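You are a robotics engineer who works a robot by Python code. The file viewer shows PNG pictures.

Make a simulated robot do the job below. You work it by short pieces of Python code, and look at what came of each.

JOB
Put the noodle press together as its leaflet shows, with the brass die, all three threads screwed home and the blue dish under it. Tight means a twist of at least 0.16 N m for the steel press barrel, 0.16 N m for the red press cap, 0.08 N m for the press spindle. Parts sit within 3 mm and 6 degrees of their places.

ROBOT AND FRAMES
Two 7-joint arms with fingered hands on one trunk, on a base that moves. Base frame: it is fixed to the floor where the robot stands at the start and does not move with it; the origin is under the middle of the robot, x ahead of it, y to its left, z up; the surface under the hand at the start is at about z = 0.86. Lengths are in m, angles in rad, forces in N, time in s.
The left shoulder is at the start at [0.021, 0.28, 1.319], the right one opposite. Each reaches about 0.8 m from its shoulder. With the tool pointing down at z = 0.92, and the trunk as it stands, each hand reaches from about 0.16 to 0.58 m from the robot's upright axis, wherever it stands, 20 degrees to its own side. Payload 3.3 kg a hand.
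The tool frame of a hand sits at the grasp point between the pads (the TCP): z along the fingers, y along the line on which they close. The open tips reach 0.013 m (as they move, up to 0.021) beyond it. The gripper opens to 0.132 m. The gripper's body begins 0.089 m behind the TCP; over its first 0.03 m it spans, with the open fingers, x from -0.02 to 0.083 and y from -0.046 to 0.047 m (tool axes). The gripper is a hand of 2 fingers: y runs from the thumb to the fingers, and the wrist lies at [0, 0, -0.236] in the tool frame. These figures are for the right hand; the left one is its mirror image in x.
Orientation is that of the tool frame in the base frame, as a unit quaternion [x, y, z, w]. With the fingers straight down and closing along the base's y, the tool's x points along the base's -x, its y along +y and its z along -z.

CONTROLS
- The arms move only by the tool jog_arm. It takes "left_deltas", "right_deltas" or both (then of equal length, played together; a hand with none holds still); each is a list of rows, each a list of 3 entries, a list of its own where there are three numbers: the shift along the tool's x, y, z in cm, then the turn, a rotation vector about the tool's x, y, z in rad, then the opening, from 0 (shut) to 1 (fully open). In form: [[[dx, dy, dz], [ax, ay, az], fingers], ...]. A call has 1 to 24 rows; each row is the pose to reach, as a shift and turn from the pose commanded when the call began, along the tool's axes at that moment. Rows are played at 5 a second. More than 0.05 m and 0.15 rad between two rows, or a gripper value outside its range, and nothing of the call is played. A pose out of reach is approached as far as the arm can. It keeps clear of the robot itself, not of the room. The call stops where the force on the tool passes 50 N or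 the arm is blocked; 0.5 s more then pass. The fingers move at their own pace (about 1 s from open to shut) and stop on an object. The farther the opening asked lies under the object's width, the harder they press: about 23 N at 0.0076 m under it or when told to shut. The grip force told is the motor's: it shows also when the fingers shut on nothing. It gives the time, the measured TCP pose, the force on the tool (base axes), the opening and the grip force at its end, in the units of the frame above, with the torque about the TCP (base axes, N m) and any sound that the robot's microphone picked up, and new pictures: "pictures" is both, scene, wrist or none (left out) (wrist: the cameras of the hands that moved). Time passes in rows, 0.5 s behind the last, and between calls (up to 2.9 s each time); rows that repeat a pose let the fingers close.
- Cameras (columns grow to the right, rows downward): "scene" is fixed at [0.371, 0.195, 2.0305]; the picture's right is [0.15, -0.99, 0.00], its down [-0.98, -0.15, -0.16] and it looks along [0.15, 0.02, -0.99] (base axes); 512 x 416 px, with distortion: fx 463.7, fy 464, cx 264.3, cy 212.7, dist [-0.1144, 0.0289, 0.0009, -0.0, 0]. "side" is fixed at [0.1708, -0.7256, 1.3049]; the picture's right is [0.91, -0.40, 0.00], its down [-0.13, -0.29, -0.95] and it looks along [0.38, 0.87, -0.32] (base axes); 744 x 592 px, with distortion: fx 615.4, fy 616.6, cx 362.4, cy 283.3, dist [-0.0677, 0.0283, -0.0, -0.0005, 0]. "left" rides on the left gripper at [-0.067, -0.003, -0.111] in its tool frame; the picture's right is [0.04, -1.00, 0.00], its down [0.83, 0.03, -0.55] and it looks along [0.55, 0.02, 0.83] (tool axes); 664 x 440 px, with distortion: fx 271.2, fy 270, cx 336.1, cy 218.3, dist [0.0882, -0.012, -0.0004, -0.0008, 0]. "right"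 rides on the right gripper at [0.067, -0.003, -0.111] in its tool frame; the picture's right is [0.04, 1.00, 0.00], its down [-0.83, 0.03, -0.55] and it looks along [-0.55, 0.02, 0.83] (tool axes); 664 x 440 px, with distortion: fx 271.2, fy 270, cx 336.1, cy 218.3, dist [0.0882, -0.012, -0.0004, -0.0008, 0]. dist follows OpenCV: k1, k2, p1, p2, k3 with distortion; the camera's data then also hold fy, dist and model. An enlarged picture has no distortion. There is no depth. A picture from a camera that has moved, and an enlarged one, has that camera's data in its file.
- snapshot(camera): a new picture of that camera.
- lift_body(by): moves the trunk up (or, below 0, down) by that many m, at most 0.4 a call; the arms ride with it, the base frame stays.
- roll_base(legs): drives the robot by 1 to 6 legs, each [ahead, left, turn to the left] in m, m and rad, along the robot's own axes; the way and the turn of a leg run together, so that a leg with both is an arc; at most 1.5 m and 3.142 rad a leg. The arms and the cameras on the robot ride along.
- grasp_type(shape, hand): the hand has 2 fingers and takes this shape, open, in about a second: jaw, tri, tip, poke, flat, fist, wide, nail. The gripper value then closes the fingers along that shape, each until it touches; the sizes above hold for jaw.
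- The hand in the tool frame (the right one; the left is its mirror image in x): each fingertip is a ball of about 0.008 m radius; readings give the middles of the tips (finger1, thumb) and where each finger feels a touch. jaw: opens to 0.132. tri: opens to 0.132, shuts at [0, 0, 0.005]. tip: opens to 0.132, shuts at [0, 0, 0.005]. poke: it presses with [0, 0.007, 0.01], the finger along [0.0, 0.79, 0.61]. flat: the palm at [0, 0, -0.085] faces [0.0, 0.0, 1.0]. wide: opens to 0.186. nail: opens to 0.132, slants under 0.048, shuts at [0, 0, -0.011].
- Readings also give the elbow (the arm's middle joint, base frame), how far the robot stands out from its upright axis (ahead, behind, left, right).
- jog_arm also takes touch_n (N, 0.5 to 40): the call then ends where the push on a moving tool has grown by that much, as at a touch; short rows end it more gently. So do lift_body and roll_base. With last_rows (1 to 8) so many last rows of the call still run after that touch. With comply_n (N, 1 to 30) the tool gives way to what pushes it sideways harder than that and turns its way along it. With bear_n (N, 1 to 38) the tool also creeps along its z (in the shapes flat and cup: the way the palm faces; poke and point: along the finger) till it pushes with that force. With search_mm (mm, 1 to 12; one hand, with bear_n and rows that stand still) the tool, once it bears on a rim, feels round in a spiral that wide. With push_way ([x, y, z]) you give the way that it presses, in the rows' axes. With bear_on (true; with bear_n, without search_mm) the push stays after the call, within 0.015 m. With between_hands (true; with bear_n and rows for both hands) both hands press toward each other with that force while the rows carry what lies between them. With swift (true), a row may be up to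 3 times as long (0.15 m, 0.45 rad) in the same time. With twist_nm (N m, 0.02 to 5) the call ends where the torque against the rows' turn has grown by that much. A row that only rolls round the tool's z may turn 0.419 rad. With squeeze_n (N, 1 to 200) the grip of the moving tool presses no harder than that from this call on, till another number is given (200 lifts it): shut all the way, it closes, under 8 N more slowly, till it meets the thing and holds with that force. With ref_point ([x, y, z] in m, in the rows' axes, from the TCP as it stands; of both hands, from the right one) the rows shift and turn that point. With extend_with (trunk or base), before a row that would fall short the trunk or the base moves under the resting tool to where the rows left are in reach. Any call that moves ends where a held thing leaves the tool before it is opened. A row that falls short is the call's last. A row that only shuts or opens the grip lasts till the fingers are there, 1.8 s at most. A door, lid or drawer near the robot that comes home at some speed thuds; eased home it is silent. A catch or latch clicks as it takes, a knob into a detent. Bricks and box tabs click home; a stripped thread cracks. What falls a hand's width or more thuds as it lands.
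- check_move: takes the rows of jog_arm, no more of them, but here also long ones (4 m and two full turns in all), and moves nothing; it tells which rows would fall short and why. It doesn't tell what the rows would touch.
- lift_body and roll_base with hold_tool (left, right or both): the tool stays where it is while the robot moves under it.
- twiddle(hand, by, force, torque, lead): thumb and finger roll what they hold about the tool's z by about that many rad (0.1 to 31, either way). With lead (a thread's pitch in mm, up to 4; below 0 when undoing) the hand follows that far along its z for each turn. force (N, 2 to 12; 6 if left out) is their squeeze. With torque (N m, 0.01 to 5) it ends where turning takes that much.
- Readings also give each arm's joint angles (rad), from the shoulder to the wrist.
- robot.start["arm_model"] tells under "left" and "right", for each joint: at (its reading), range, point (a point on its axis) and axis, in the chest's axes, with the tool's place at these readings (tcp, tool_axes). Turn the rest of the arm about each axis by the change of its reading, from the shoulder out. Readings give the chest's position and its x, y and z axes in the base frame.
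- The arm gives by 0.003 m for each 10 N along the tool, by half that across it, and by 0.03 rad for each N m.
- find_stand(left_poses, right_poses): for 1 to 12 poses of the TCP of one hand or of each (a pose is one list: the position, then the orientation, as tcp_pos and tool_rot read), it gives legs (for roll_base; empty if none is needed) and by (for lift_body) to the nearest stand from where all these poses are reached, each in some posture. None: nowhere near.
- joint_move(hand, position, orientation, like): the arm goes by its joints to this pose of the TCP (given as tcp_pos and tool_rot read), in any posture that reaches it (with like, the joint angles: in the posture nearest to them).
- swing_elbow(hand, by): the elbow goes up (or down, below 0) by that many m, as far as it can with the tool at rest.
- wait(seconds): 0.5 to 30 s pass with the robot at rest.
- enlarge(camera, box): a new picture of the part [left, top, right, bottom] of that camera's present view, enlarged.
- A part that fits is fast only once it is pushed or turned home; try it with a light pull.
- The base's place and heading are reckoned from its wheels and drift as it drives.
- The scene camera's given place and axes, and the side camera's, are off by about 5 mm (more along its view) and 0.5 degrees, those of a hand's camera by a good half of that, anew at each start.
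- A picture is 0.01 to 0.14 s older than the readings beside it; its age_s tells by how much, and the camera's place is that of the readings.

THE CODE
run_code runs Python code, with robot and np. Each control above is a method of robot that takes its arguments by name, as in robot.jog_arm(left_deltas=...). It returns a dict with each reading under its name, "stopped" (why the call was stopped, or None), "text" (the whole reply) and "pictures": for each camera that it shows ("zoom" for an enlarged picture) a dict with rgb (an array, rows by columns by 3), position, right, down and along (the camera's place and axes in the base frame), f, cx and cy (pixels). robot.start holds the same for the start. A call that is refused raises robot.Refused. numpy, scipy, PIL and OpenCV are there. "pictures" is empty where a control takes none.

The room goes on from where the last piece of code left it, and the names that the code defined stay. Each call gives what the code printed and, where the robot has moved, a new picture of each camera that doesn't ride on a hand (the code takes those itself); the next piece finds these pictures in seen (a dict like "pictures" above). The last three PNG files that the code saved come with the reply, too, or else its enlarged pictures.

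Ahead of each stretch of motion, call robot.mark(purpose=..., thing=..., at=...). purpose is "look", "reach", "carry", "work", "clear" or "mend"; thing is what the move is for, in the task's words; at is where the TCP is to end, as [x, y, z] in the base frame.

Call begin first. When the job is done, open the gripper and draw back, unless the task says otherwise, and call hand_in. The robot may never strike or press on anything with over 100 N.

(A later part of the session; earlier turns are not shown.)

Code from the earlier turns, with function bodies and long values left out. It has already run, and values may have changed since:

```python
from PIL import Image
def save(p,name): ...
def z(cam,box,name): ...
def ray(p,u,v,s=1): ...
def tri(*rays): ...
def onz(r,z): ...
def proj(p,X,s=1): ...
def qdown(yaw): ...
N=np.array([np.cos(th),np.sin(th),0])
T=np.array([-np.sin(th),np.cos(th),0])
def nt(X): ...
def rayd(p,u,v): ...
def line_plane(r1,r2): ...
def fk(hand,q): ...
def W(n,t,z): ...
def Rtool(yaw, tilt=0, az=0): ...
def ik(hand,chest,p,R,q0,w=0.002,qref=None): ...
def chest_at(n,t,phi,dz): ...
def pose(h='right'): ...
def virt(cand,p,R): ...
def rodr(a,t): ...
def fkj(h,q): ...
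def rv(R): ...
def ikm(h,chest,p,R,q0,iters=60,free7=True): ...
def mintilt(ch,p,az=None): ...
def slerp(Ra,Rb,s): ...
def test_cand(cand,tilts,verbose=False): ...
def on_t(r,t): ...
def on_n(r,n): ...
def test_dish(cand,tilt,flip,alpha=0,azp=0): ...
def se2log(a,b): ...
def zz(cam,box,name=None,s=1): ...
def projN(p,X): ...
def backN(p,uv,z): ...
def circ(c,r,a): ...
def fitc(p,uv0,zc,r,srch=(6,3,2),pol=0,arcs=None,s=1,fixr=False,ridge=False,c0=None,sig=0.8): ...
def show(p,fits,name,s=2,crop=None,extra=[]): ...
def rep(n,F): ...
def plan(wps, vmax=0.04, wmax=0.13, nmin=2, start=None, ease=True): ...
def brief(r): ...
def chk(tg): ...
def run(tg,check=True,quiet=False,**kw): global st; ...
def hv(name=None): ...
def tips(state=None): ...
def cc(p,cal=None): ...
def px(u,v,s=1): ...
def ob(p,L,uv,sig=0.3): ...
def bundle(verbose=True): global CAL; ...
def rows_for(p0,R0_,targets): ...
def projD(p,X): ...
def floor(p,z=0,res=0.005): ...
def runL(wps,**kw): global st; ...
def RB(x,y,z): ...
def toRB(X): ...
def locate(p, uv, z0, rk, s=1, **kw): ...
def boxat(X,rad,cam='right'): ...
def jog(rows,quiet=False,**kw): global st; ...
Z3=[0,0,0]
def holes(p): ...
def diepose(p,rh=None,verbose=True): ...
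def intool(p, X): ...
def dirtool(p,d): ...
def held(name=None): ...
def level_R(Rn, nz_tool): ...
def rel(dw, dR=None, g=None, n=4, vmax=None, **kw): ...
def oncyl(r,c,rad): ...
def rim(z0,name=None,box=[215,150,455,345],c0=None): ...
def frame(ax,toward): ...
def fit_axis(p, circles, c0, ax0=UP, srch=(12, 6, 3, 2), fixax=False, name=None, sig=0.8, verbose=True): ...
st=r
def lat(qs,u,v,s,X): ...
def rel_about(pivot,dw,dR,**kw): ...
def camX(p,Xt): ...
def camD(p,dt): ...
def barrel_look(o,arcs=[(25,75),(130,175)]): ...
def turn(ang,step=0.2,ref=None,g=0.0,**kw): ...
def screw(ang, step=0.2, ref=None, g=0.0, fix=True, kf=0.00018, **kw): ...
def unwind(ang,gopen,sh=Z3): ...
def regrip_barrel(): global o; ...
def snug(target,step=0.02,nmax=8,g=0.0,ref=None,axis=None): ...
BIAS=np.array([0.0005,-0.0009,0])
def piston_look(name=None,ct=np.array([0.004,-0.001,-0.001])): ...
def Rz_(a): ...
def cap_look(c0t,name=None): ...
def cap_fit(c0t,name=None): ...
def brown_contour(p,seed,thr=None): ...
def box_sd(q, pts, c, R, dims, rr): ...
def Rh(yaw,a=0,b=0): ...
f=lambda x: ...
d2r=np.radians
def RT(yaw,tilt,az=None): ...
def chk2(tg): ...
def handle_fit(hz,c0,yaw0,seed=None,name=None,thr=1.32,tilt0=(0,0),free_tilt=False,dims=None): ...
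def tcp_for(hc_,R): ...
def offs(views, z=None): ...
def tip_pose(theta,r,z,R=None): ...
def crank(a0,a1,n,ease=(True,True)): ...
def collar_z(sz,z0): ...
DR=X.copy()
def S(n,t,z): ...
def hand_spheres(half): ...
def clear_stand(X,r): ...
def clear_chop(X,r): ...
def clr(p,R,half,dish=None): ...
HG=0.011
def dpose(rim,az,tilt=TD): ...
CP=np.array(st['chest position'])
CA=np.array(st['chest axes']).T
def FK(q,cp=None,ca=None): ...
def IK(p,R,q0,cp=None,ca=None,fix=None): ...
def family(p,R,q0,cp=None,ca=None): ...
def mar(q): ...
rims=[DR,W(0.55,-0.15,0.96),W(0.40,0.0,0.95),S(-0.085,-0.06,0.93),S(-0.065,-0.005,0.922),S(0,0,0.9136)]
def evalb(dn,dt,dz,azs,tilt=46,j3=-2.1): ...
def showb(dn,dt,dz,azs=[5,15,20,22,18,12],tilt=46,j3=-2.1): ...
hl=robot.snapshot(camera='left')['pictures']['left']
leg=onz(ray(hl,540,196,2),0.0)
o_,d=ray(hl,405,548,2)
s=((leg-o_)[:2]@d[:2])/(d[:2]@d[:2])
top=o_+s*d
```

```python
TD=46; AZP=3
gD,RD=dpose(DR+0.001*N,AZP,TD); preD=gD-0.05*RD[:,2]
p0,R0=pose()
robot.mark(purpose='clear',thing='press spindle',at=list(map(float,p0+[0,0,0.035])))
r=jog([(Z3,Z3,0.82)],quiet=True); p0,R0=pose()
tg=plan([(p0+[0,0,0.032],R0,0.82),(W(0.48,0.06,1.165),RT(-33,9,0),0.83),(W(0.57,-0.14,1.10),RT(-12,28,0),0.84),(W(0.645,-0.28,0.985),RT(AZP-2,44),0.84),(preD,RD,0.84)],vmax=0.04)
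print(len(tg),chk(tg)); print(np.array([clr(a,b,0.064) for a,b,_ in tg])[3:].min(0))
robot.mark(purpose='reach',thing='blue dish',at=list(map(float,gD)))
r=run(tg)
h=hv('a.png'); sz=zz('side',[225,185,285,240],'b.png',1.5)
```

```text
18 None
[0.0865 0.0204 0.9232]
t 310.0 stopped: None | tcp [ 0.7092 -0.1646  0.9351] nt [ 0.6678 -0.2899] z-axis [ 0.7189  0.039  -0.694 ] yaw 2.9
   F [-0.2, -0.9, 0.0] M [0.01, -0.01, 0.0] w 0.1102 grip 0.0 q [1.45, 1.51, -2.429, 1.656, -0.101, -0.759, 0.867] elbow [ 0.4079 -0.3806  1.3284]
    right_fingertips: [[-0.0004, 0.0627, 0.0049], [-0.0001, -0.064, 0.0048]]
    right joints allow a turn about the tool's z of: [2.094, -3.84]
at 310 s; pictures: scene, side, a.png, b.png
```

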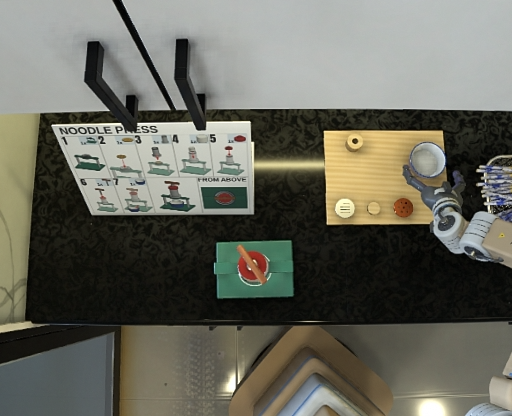

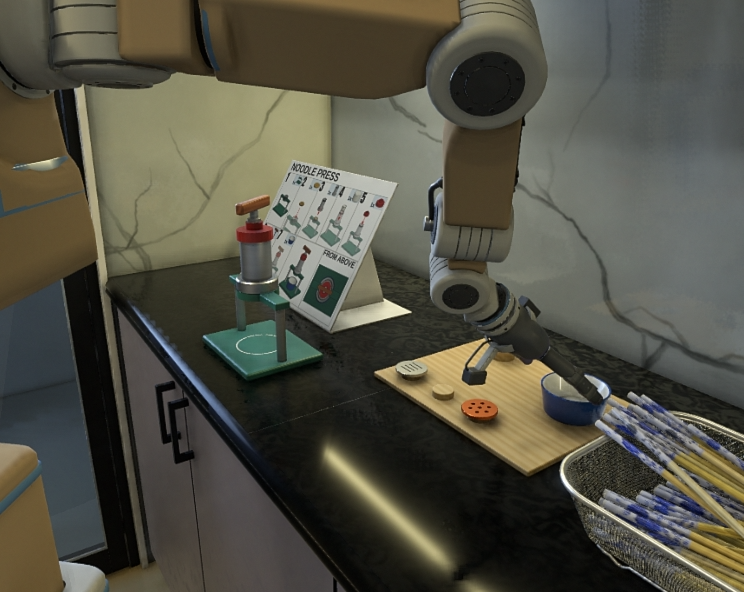

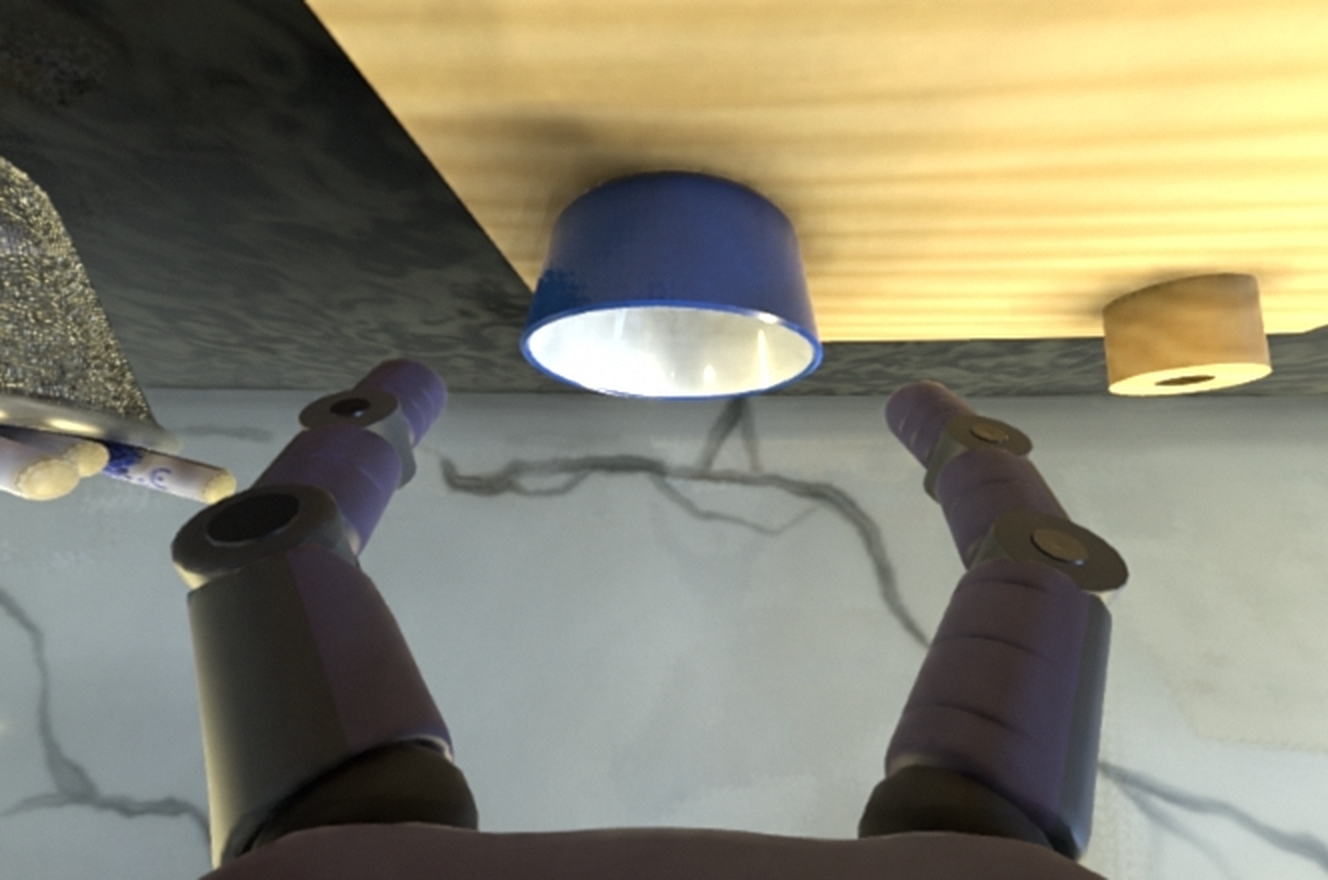

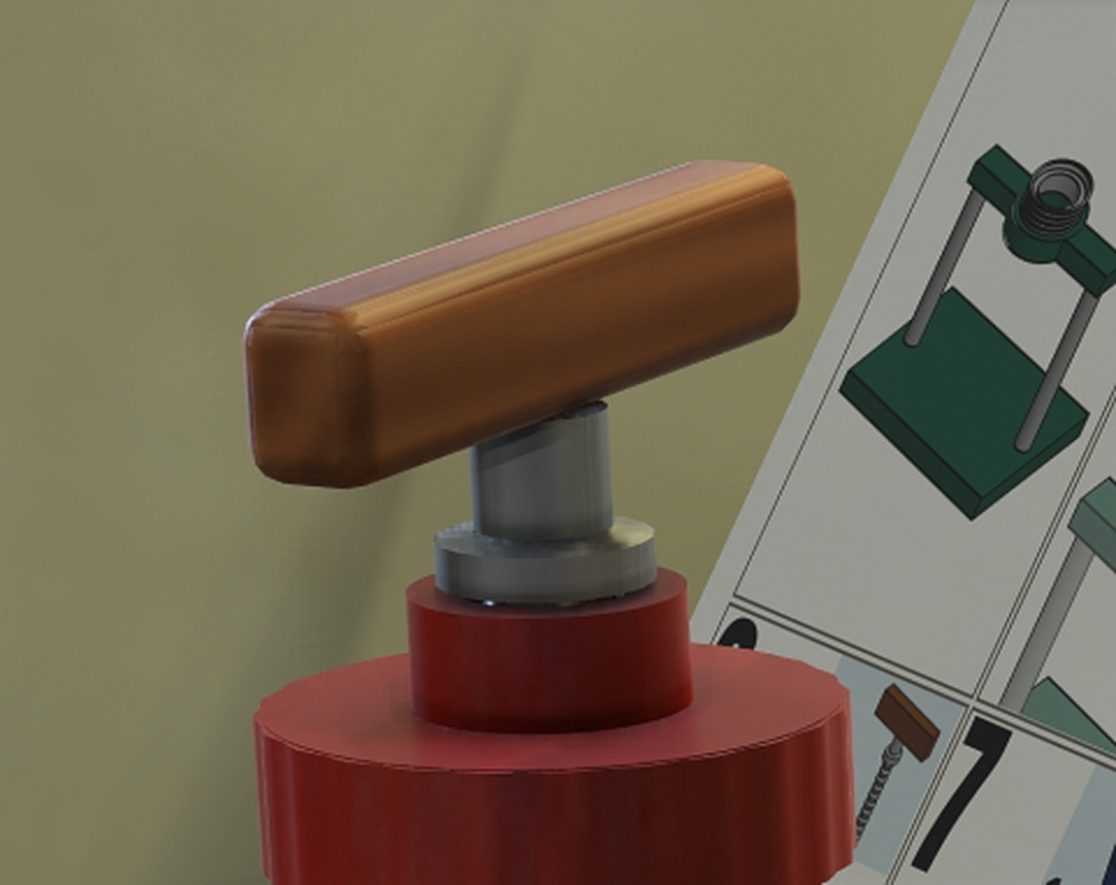

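```python
def dish_fit(c0,box=None,name=None,fixax=True,arcs=[(0,360)],srch=(14,7,3,2)):
    hz=zz('right',box or [205,70,465,242])
    o=fit_axis(hz,[(0,0.0440,arcs,-1)],np.array(c0),fixax=fixax,name=name,srch=srch); o['ct']=o['ct']-BIAS; o['p']=hz; return o
od=dish_fit(DR,name='a.png'); print(od['ct'])
pp,RR=pose(); want=RR.T@(np.array([0,0,HG])-0.001*N)+np.array([0,-0.0005,0.0048]); print(want,od['ct']-want)
```

```text
{'c': array([ 0.7508, -0.1622,  0.9083]), 'ax': array([0., 0., 1.]), 'res': np.float64(0.35819291941044906), 'ct': array([-0.0094, -0.0005,  0.0481]), 'at': array([-0.7203,  0.0027, -0.6936])}
[-0.0099  0.0004  0.0481]
[-0.0072 -0.0006 -0.0035] [-0.0027  0.001   0.0516]
at 310 s; pictures: a.png
```

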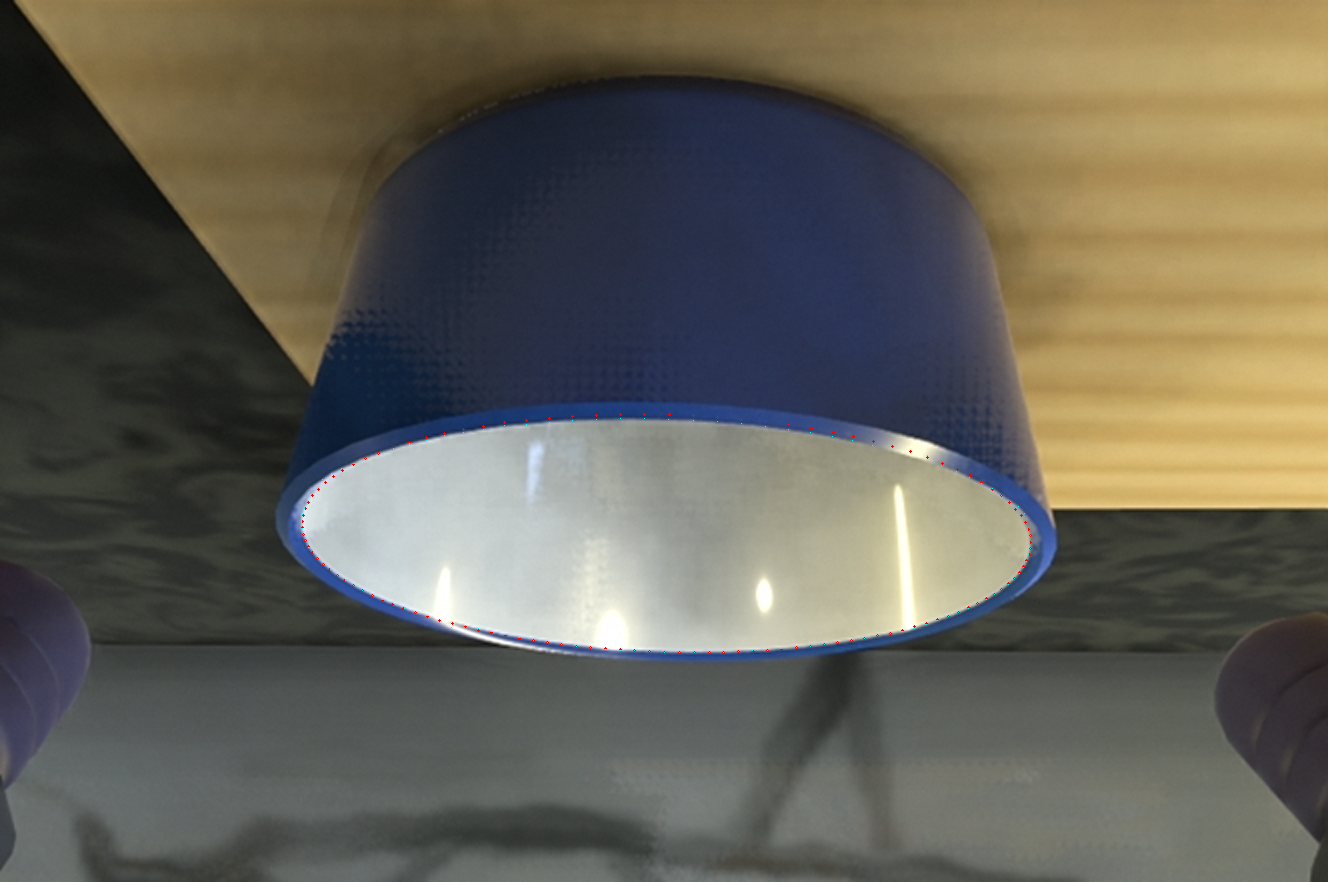

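```python
tgt=gD+0.0008*N; tgt=tgt+RD[:,1]*((od['ct'][1]+0.0005)-(tgt-pp)@RD[:,1])
tg=plan([(tgt,RD,0.82)],vmax=0.015); print(len(tg)); r=run(tg)
od=dish_fit(DR,box=[170,60,500,290],name='a.png'); print(od['ct'],od['ct']-want)
dc=zz('scene',[395,130,465,188],'c.png',2); ds=zz('side',[520,350,640,445],'b.png',1.5)
```

```text
6
t 311.7 stopped: None | tcp [ 0.7454 -0.1611  0.8982] nt [ 0.7041 -0.293 ] z-axis [ 0.7201  0.0409 -0.6926] yaw 2.9
   F [0.5, 0.1, 0.4] M [0.02, -0.02, 0.02] w 0.1076 grip 0.1 q [1.065, 1.346, -2.15, 1.36, -0.051, -0.616, 0.948] elbow [ 0.4246 -0.348   1.3006]
    right_fingertips: [[-0.0006, 0.0609, 0.0054], [0.0003, -0.0631, 0.0044]]
    right joints allow a turn about the tool's z of: [2.094, -4.014]
{'c': array([ 0.7522, -0.1635,  0.9077]), 'ax': array([0., 0., 1.]), 'res': np.float64(0.4582272485623827), 'ct': array([-0.0116, -0.0011, -0.0015]), 'at': array([-0.72  ,  0.0027, -0.6941])}
[-0.0121 -0.0002 -0.0015] [-0.0049  0.0004  0.002 ]
at 312 s; pictures: scene, side, a.png, c.png, b.png
```

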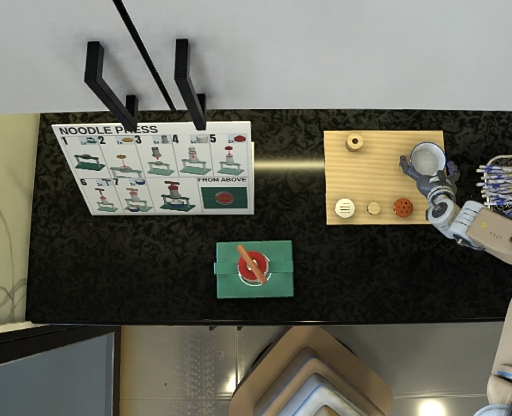

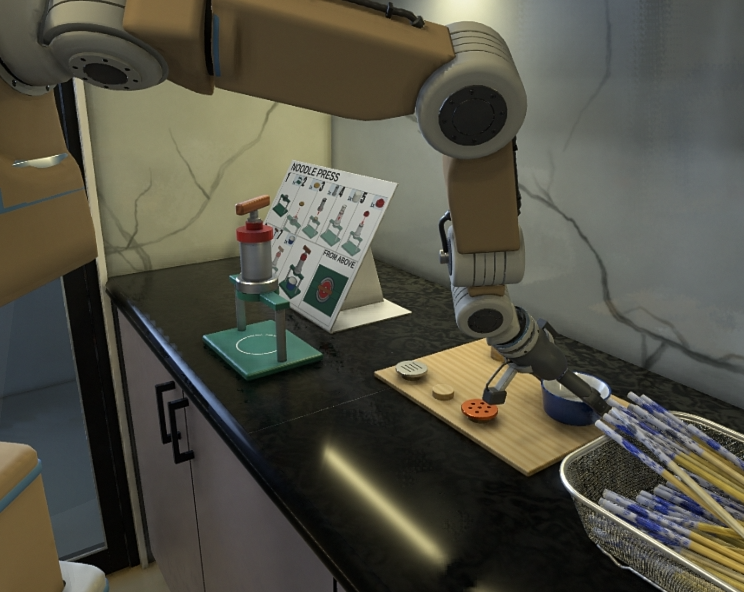

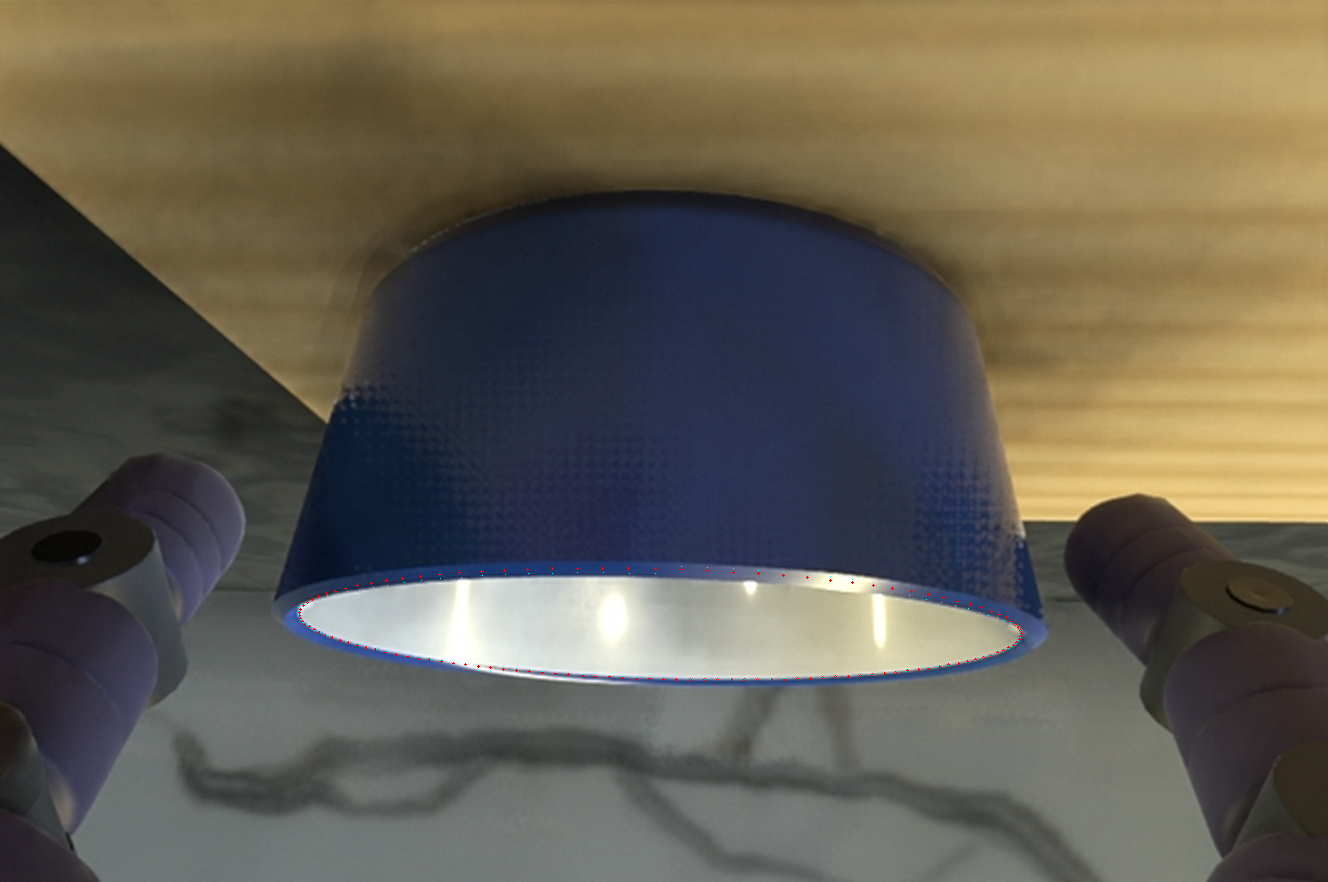

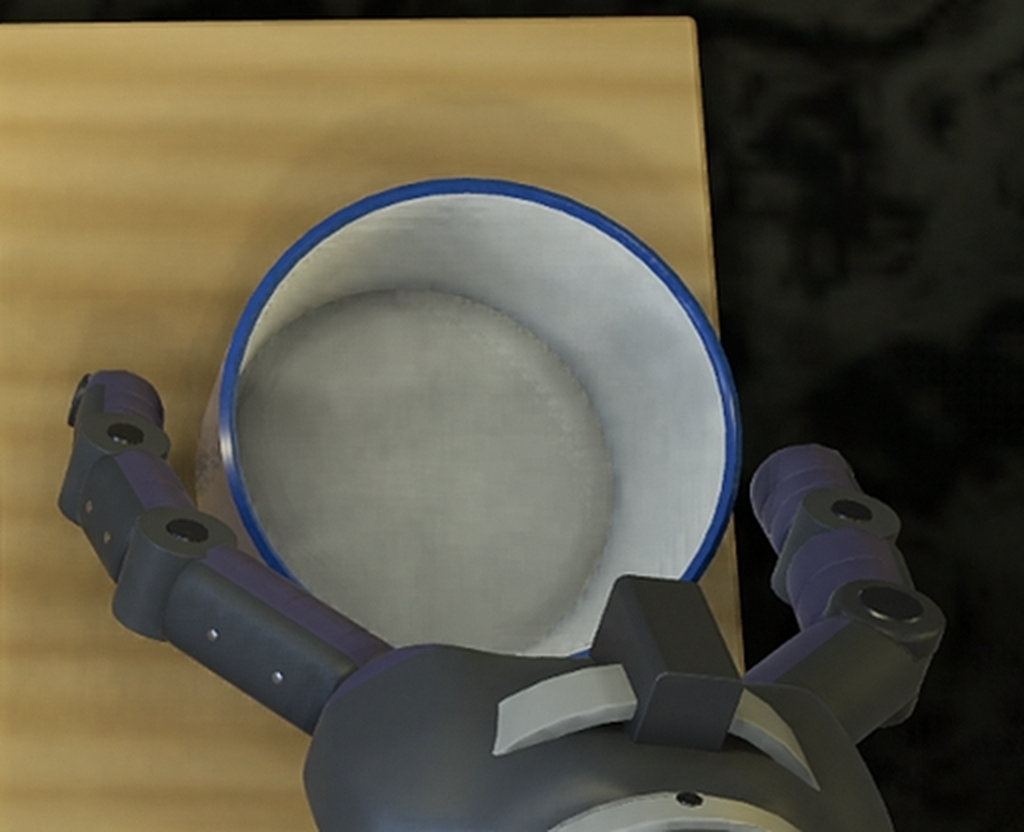

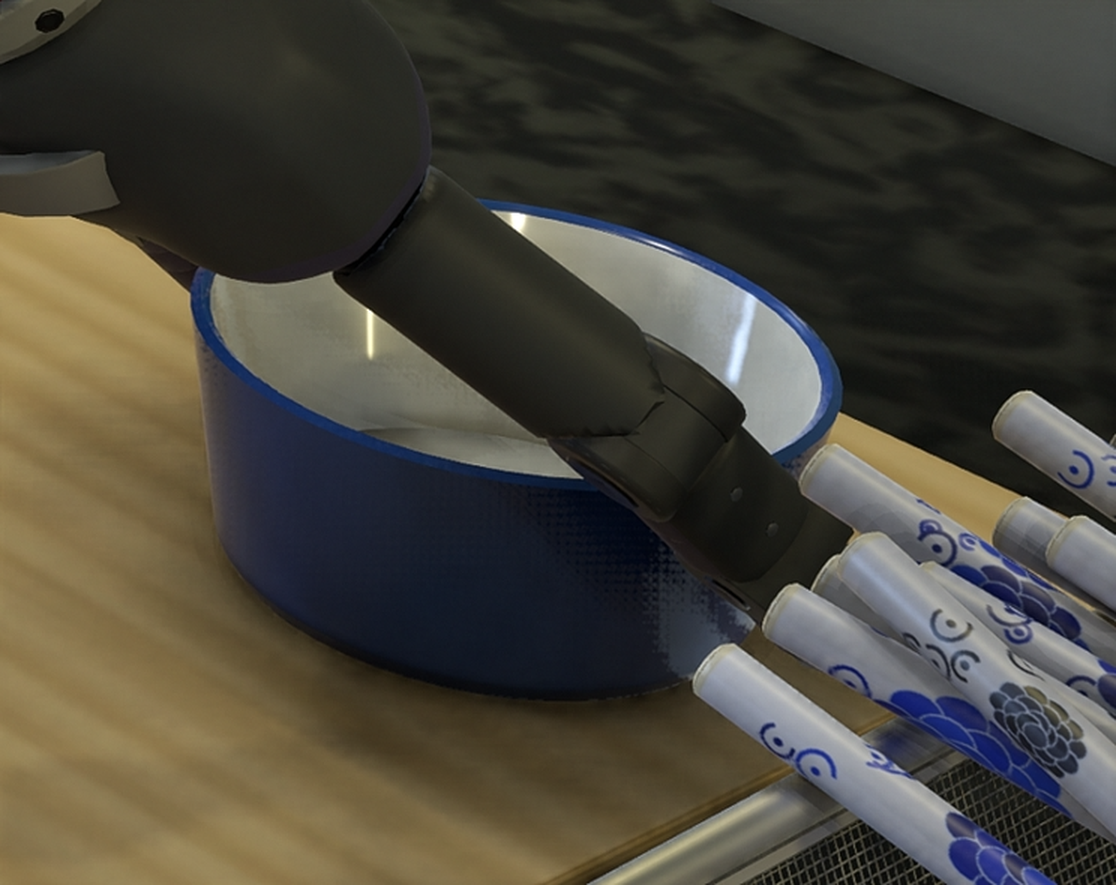

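```python
q=cc(dc); b1=onz(ray(q,121,412,2),0.8952); b2=onz(ray(q,799,492,2),0.8952); mid=(b1+b2)/2
fw=np.array([np.cos(d2r(3)),np.sin(d2r(3)),0]); print(b1,b2,'ahead',(mid-DR)@fw,'left',(mid-DR)@RD[:,1])
if abs((mid-DR)@fw-0.001)<0.002:
    r=jog([(Z3,Z3,0.74),(Z3,Z3,0.0),(Z3,Z3,0.0),(Z3,Z3,0.0)],squeeze_n=10)
    robot.mark(purpose='carry',thing='blue dish',at=list(map(float,dpose(S(0,0,0.9136),12,TD)[0])))
    r=rel([0,0,0.012],n=4)
    od=dish_fit(DR+[0,0,0.012],box=[170,60,500,290],name='a.png',fixax=False)
    dc=zz('scene',[395,130,465,188],'c.png',2); ds=zz('side',[520,340,640,435],'b.png',1.5)
```

```text
[ 0.7443 -0.1014  0.8952] [ 0.7488 -0.2245  0.8952] ahead -0.0006200423073044217 left -0.0009754984200492416
t 313.7 stopped: None | tcp [ 0.7453 -0.1612  0.8981] nt [ 0.704  -0.2931] z-axis [ 0.7189  0.039  -0.694 ] yaw 2.9
   F [0.4, -0.6, 1.1] M [-0.04, -0.04, -0.02] w 0.0826 grip 10.3 q [1.065, 1.344, -2.152, 1.361, -0.052, -0.618, 0.948] elbow [ 0.4246 -0.348   1.3006]
    right_mean force: [-0.11, 0.19, -0.02]
    right_fingertips: [[0.0001, 0.0482, 0.0049], [0.0005, -0.0518, 0.005]]
    right_touch: [[-0.0013, 0.0431, 0.0051], [-0.0019, -0.0456, 0.0049]]
    right joints allow a turn about the tool's z of: [2.094, -4.014]
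t 315.1 stopped: None | tcp [ 0.7452 -0.1602  0.9106] nt [ 0.704  -0.2921] z-axis [ 0.7188  0.0416 -0.694 ] yaw 3.0
   F [0.1, 0.5, -0.5] M [0.02, -0.02, 0.0] w 0.0825 grip 10.4 q [1.098, 1.388, -2.133, 1.41, -0.08, -0.628, 0.916] elbow [ 0.4194 -0.3555  1.3073]
    right_fingertips: [[0.0001, 0.0482, 0.0049], [0.0005, -0.0518, 0.005]]
    right_touch: [[-0.0008, 0.0425, 0.0042], [-0.0016, -0.0458, 0.0046]]
    right joints allow a turn about the tool's z of: [2.094, -4.014]
{'c': array([ 0.7526, -0.1637,  0.9216]), 'ax': array([ 0.0116, -0.007 ,  0.9999]), 'res': np.float64(0.31776288391538393), 'ct': array([-0.0126, -0.0028, -0.0011]), 'at': array([-0.729 , -0.0053, -0.6846])}
at 315 s; pictures: scene, side, a.png, c.png, b.png
```

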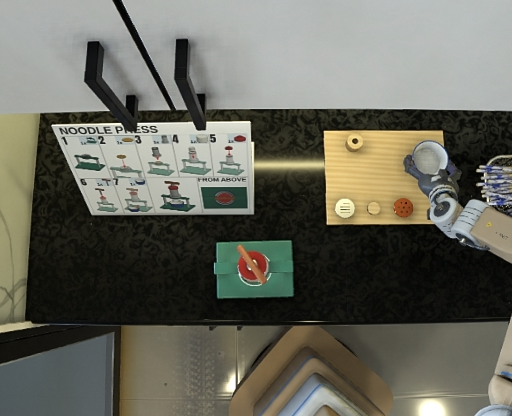

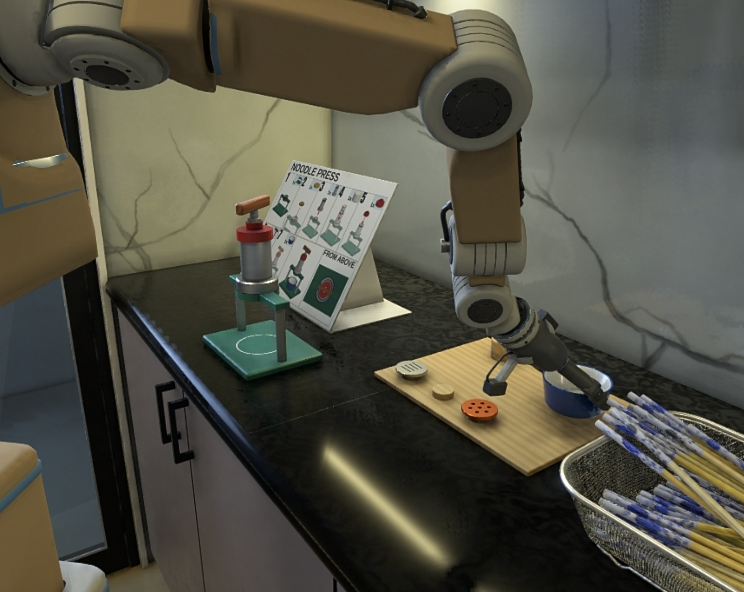

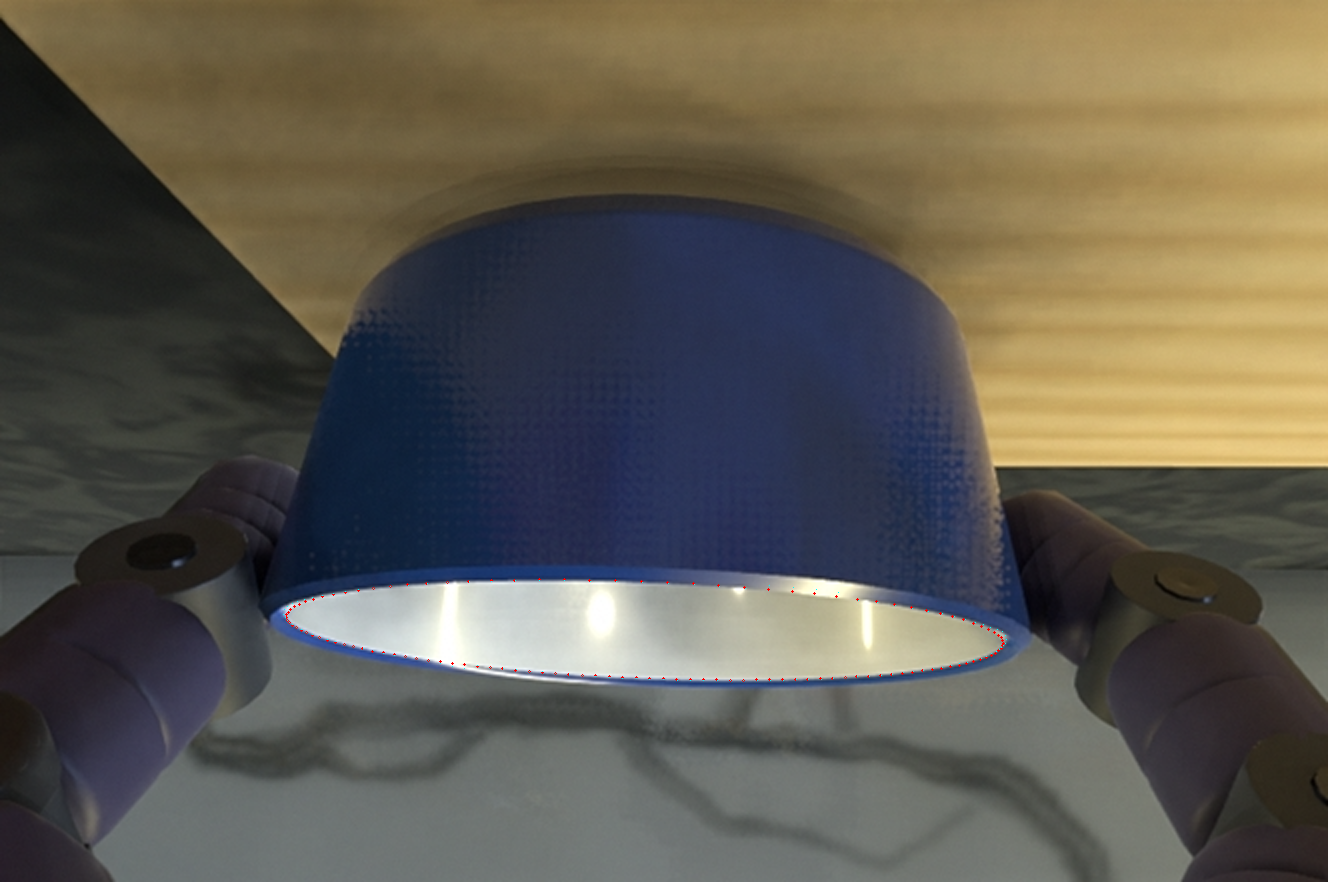

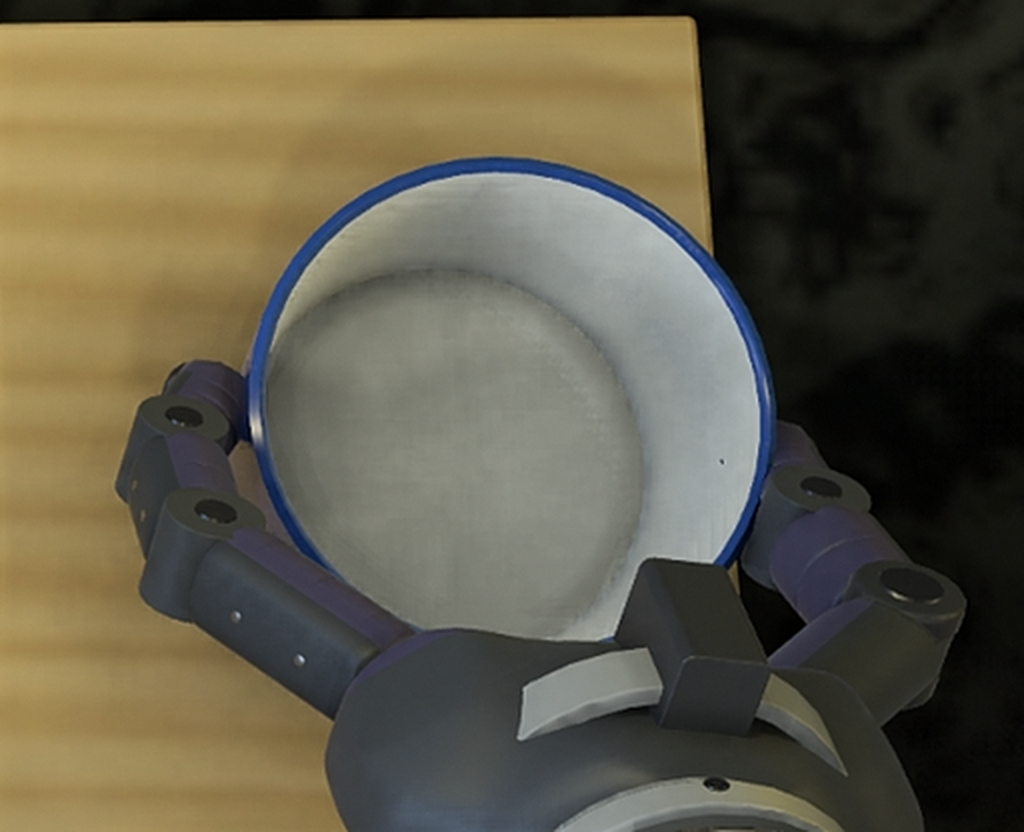

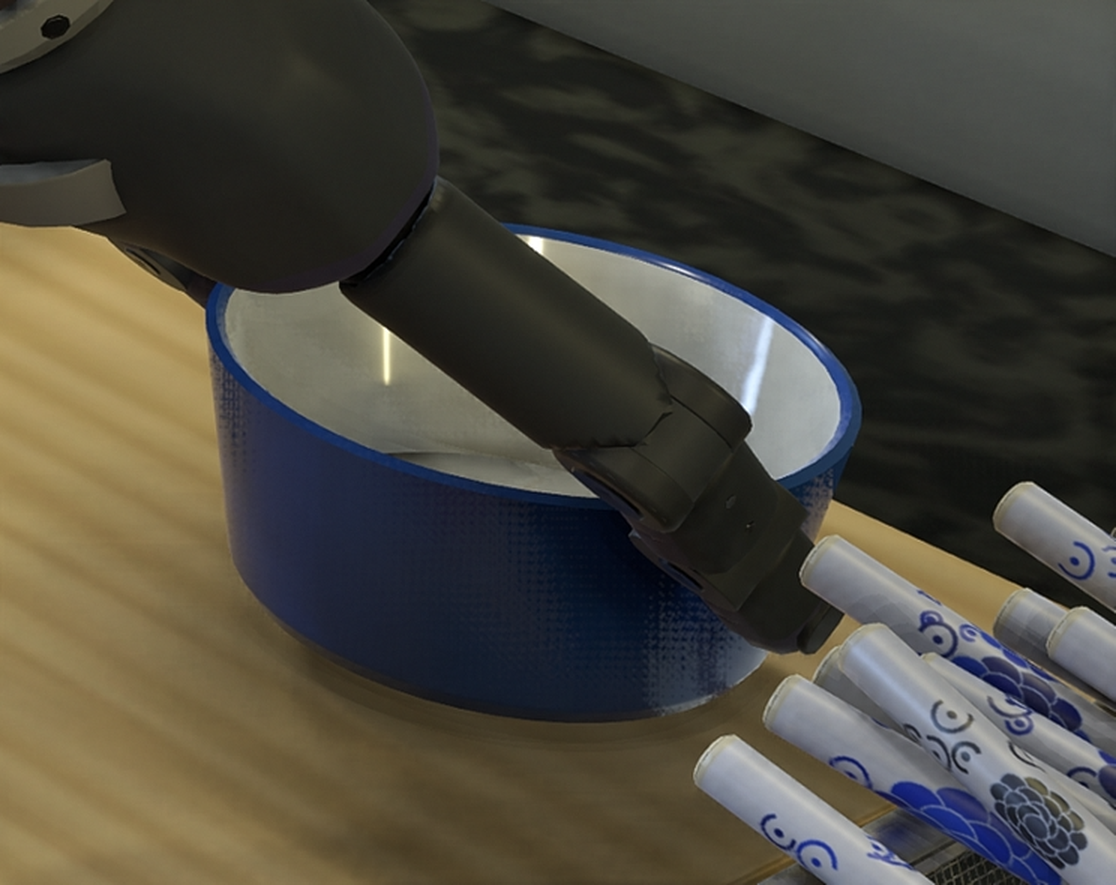

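```python
def dish_fixed(ds,dc,c0,arcs_s=[(0,360)],arcs_c=[(0,360)],name=None):
    qd,qc2=cc(ds),cc(dc); X=np.array(c0,float)
    for srch in ((12,6,3,2),(3,2)):
        Fa=fitc(qd,None,X[2],0.044,c0=X,srch=srch,pol=-1,arcs=arcs_s,fixr=True); Fb=fitc(qc2,None,X[2],0.044,c0=X,srch=srch,pol=-1,arcs=arcs_c,fixr=True)
        X,e=tri(ray(qd,*Fa['uv'],1),ray(qc2,*Fb['uv'],1))
    if name: show(qd,[Fa],name,s=1.5)
    return X,e
X,e=dish_fixed(ds,dc,DR+[0,0,0.0125],arcs_s=[(-70,50),(140,230)],arcs_c=[(-120,140)]); pp,RR=pose(); DT=RR.T@(X-pp); print(X,e,DT)
r=robot.lift_body(by=0.06); st=r; brief(r)
hd=1.026; dw=-0.16*N+0.09*T; leg=[float(dw[0]*np.cos(hd)+dw[1]*np.sin(hd)),float(-dw[0]*np.sin(hd)+dw[1]*np.cos(hd)),0.0]; print(leg)
if not r['stopped']:
    r=robot.roll_base(legs=[leg]); st=r; brief(r); print(r['robot x, y, heading'],r['chest position'])
    pp,RR=pose(); od=dish_fit(pp+RR@np.array([-0.0126,-0.0028,-0.0011]),box=[170,60,500,290],name='a.png',fixax=False)
```

```text
[ 0.7472 -0.1633  0.9205] [0.05, 0.05] [-0.0084 -0.0031 -0.0056]
t 316.4 stopped: None | tcp [ 0.744  -0.1623  0.9696] nt [ 0.7025 -0.2939] z-axis [ 0.7188  0.0416 -0.694 ] yaw 3.0
   F [-0.5, 0.1, -1.0] M [0.01, -0.01, 0.0] w 0.0825 grip 9.6 q [0.426, 1.407, -1.321, 1.405, -0.11, -0.635, 0.744] elbow [ 0.4071 -0.3729  1.3501]
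    right_fingertips: [[0.0001, 0.0482, 0.0049], [0.0005, -0.0518, 0.005]]
    right_touch: [[-0.0002, 0.0423, 0.0033], [-0.0019, -0.045, 0.0043]]
[-0.03897186076544058, 0.17939117611655014, 0.0]
t 318.5 stopped: None | tcp [ 0.566  -0.1018  0.9713] nt [ 0.5383 -0.2023] z-axis [ 0.7189  0.0408 -0.694 ] yaw 2.9
   F [-0.7, 1.2, -0.8] M [0.01, -0.01, -0.02] w 0.0825 grip 10.2 q [0.428, 1.408, -1.323, 1.407, -0.108, -0.635, 0.745] elbow [ 0.2443 -0.2788  1.3545]
    right_fingertips: [[0.0001, 0.0482, 0.0049], [0.0005, -0.0518, 0.005]]
    right_touch: [[-0.0008, 0.0427, 0.0035], [-0.002, -0.0458, 0.0043]]
[-0.2282, 0.0082, 1.027] [-0.2238, 0.0113, 1.4166]
{'c': array([ 0.5738, -0.1044,  0.9819]), 'ax': array([ 0.0118, -0.0063,  0.9999]), 'res': np.float64(0.3079076653244931), 'ct': array([-0.0126, -0.0029, -0.001 ]), 'at': array([-0.7283, -0.0064, -0.6853])}
at 318 s; pictures: scene, side, a.png
```

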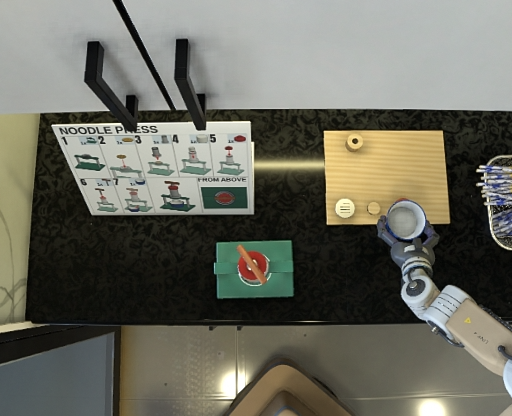

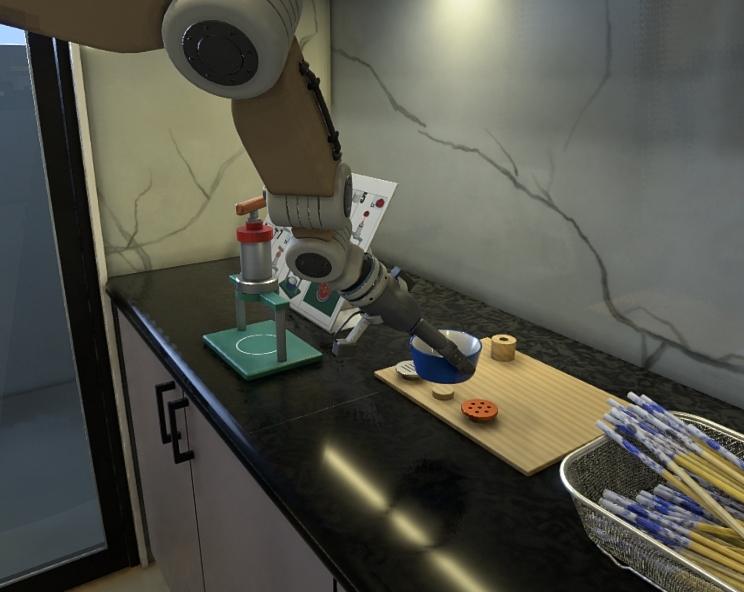

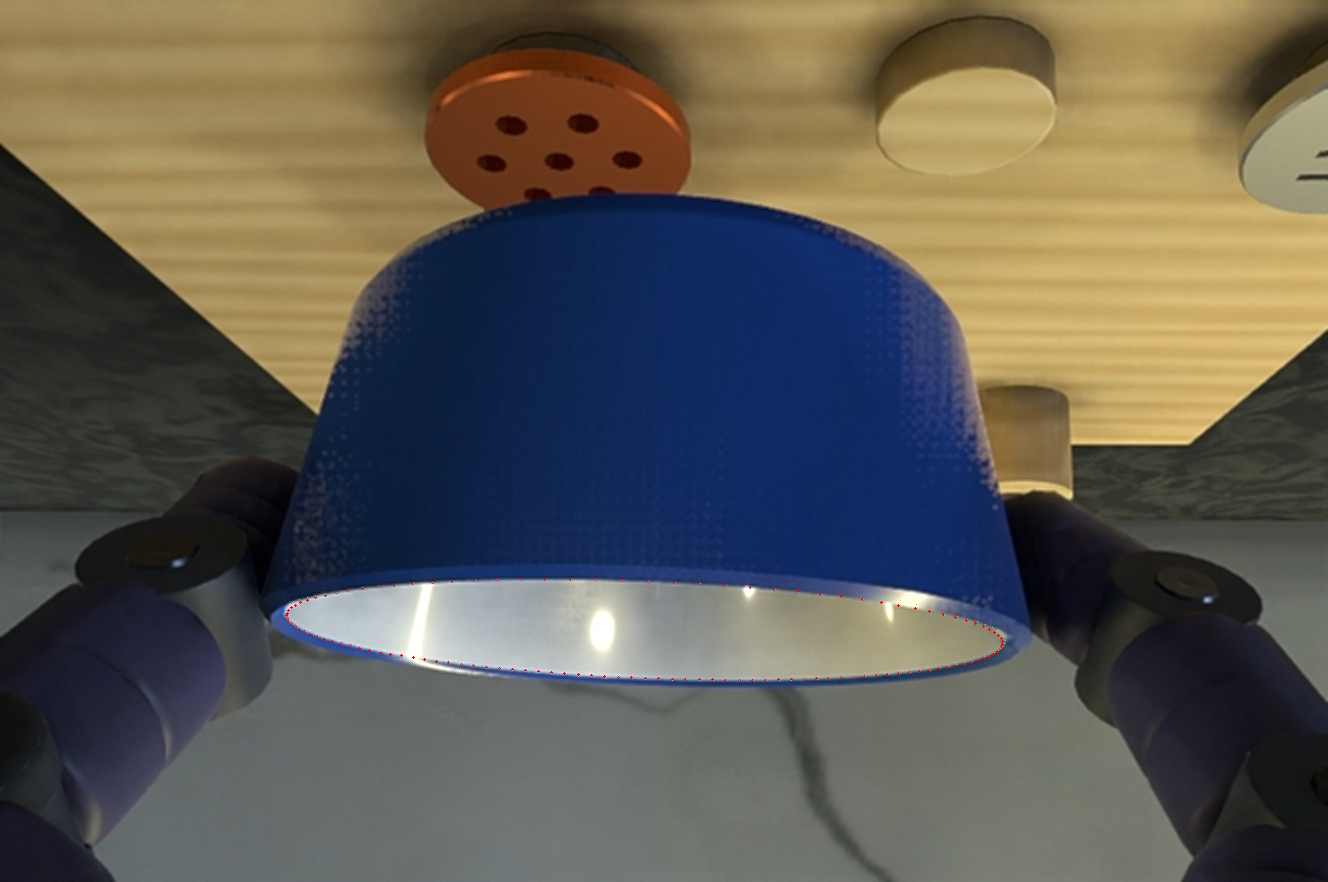

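```python
ds=zz('side',[395,310,500,395]); dc=zz('scene',[372,190,442,248]); pp,RR=pose()
X,e=dish_fixed(ds,dc,pp+RR@DT,arcs_s=[(-50,60),(150,230)],arcs_c=[(-120,140)],name='a.png'); OFF=X-(pp+RR@DT); print(X,e,OFF)
WC=np.array([0.4089,0.2285,0.0]); AX0=WC.copy()
def dp(rim,az): 
    R=RT(az,TD); return rim-OFF-R@DT,R,0.0
ZR=0.9136
wps=[dp(W(0.44,-0.08,0.965),10),dp(S(-0.082,-0.095,0.94),17),dp(S(-0.083,-0.025,0.927),17),dp(S(-0.066,0.0,0.922),13)]
tg=plan(wps,vmax=0.032); print(len(tg),chk(tg))
print(np.array([clr(a+OFF,b,0.0505,dish=a+OFF+b@DT) for a,b,_ in tg]))
tg2=plan([dp(S(-0.03,0,0.919),11.5),dp(S(0,0,0.917),11)],vmax=0.012,start=tg[-1][:2]); print(chk2(tg[1::2]+tg2)[0])
print(np.array([clr(a+OFF,b,0.0505,dish=a+OFF+b@DT) for a,b,_ in tg2]))
CP=np.array(st['chest position']); CA=np.array(st['chest axes']).T; q=np.array(st['right_joint angles'])
for a,b,_ in (tg+tg2)[::2]:
    q,e=IK(a,b,q); print(np.round(q,2))
```

```text
[ 0.571  -0.1022  0.981 ] [0.02, 0.02] [ 0.003   0.0026 -0.0003]
16 None
[[0.1829 0.1659 0.9579 0.2196]
 [0.1618 0.1883 0.956  0.1973]
 [0.1383 0.2154 0.9533 0.1713]
 [0.1161 0.243  0.9504 0.1462]
 [0.0938 0.271  0.9472 0.1218]
 [0.0724 0.2992 0.9437 0.0982]
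 [0.0529 0.3279 0.9399 0.0744]
 [0.0422 0.3578 0.9356 0.0528]
 [0.043  0.3879 0.9309 0.0369]
 [0.0544 0.4172 0.9259 0.0294]
 [0.0622 0.4444 0.9209 0.0295]
 [0.0585 0.4698 0.9157 0.0285]
 [0.0595 0.4971 0.9102 0.0335]
 [0.0592 0.5219 0.9049 0.0353]
 [0.0547 0.5349 0.9015 0.0386]
 [0.0522 0.5393 0.9001 0.04  ]]
None
[[0.0482 0.5376 0.8997 0.0404]
 [0.0406 0.5344 0.8989 0.0382]
 [0.0309 0.5308 0.898  0.0327]
 [0.0218 0.5273 0.8972 0.0283]
 [0.0141 0.5237 0.8964 0.0249]
 [0.0083 0.5201 0.8957 0.0228]
 [0.0045 0.5178 0.8953 0.0223]
 [0.0027 0.5168 0.8951 0.0221]]
[ 0.43  1.4  -1.33  1.44 -0.11 -0.67  0.74]
[ 0.43  1.38 -1.35  1.6  -0.08 -0.83  0.71]
[ 0.45  1.32 -1.37  1.72 -0.04 -0.99  0.66]
[ 0.48  1.22 -1.42  1.79  0.03 -1.12  0.57]
[ 0.55  1.09 -1.52  1.81  0.14 -1.25  0.48]
[ 0.61  0.95 -1.58  1.76  0.16 -1.33  0.44]
[ 0.63  0.77 -1.49  1.62  0.01 -1.34  0.48]
[ 0.64  0.6  -1.36  1.38 -0.07 -1.32  0.46]
[ 0.64  0.56 -1.32  1.3  -0.08 -1.29  0.44]
[ 0.66  0.55 -1.29  1.22 -0.1  -1.24  0.43]
[ 0.69  0.53 -1.28  1.13 -0.14 -1.17  0.45]
[ 0.7   0.52 -1.26  1.05 -0.14 -1.11  0.42]
at 318 s; pictures: scene, side, a.png
```

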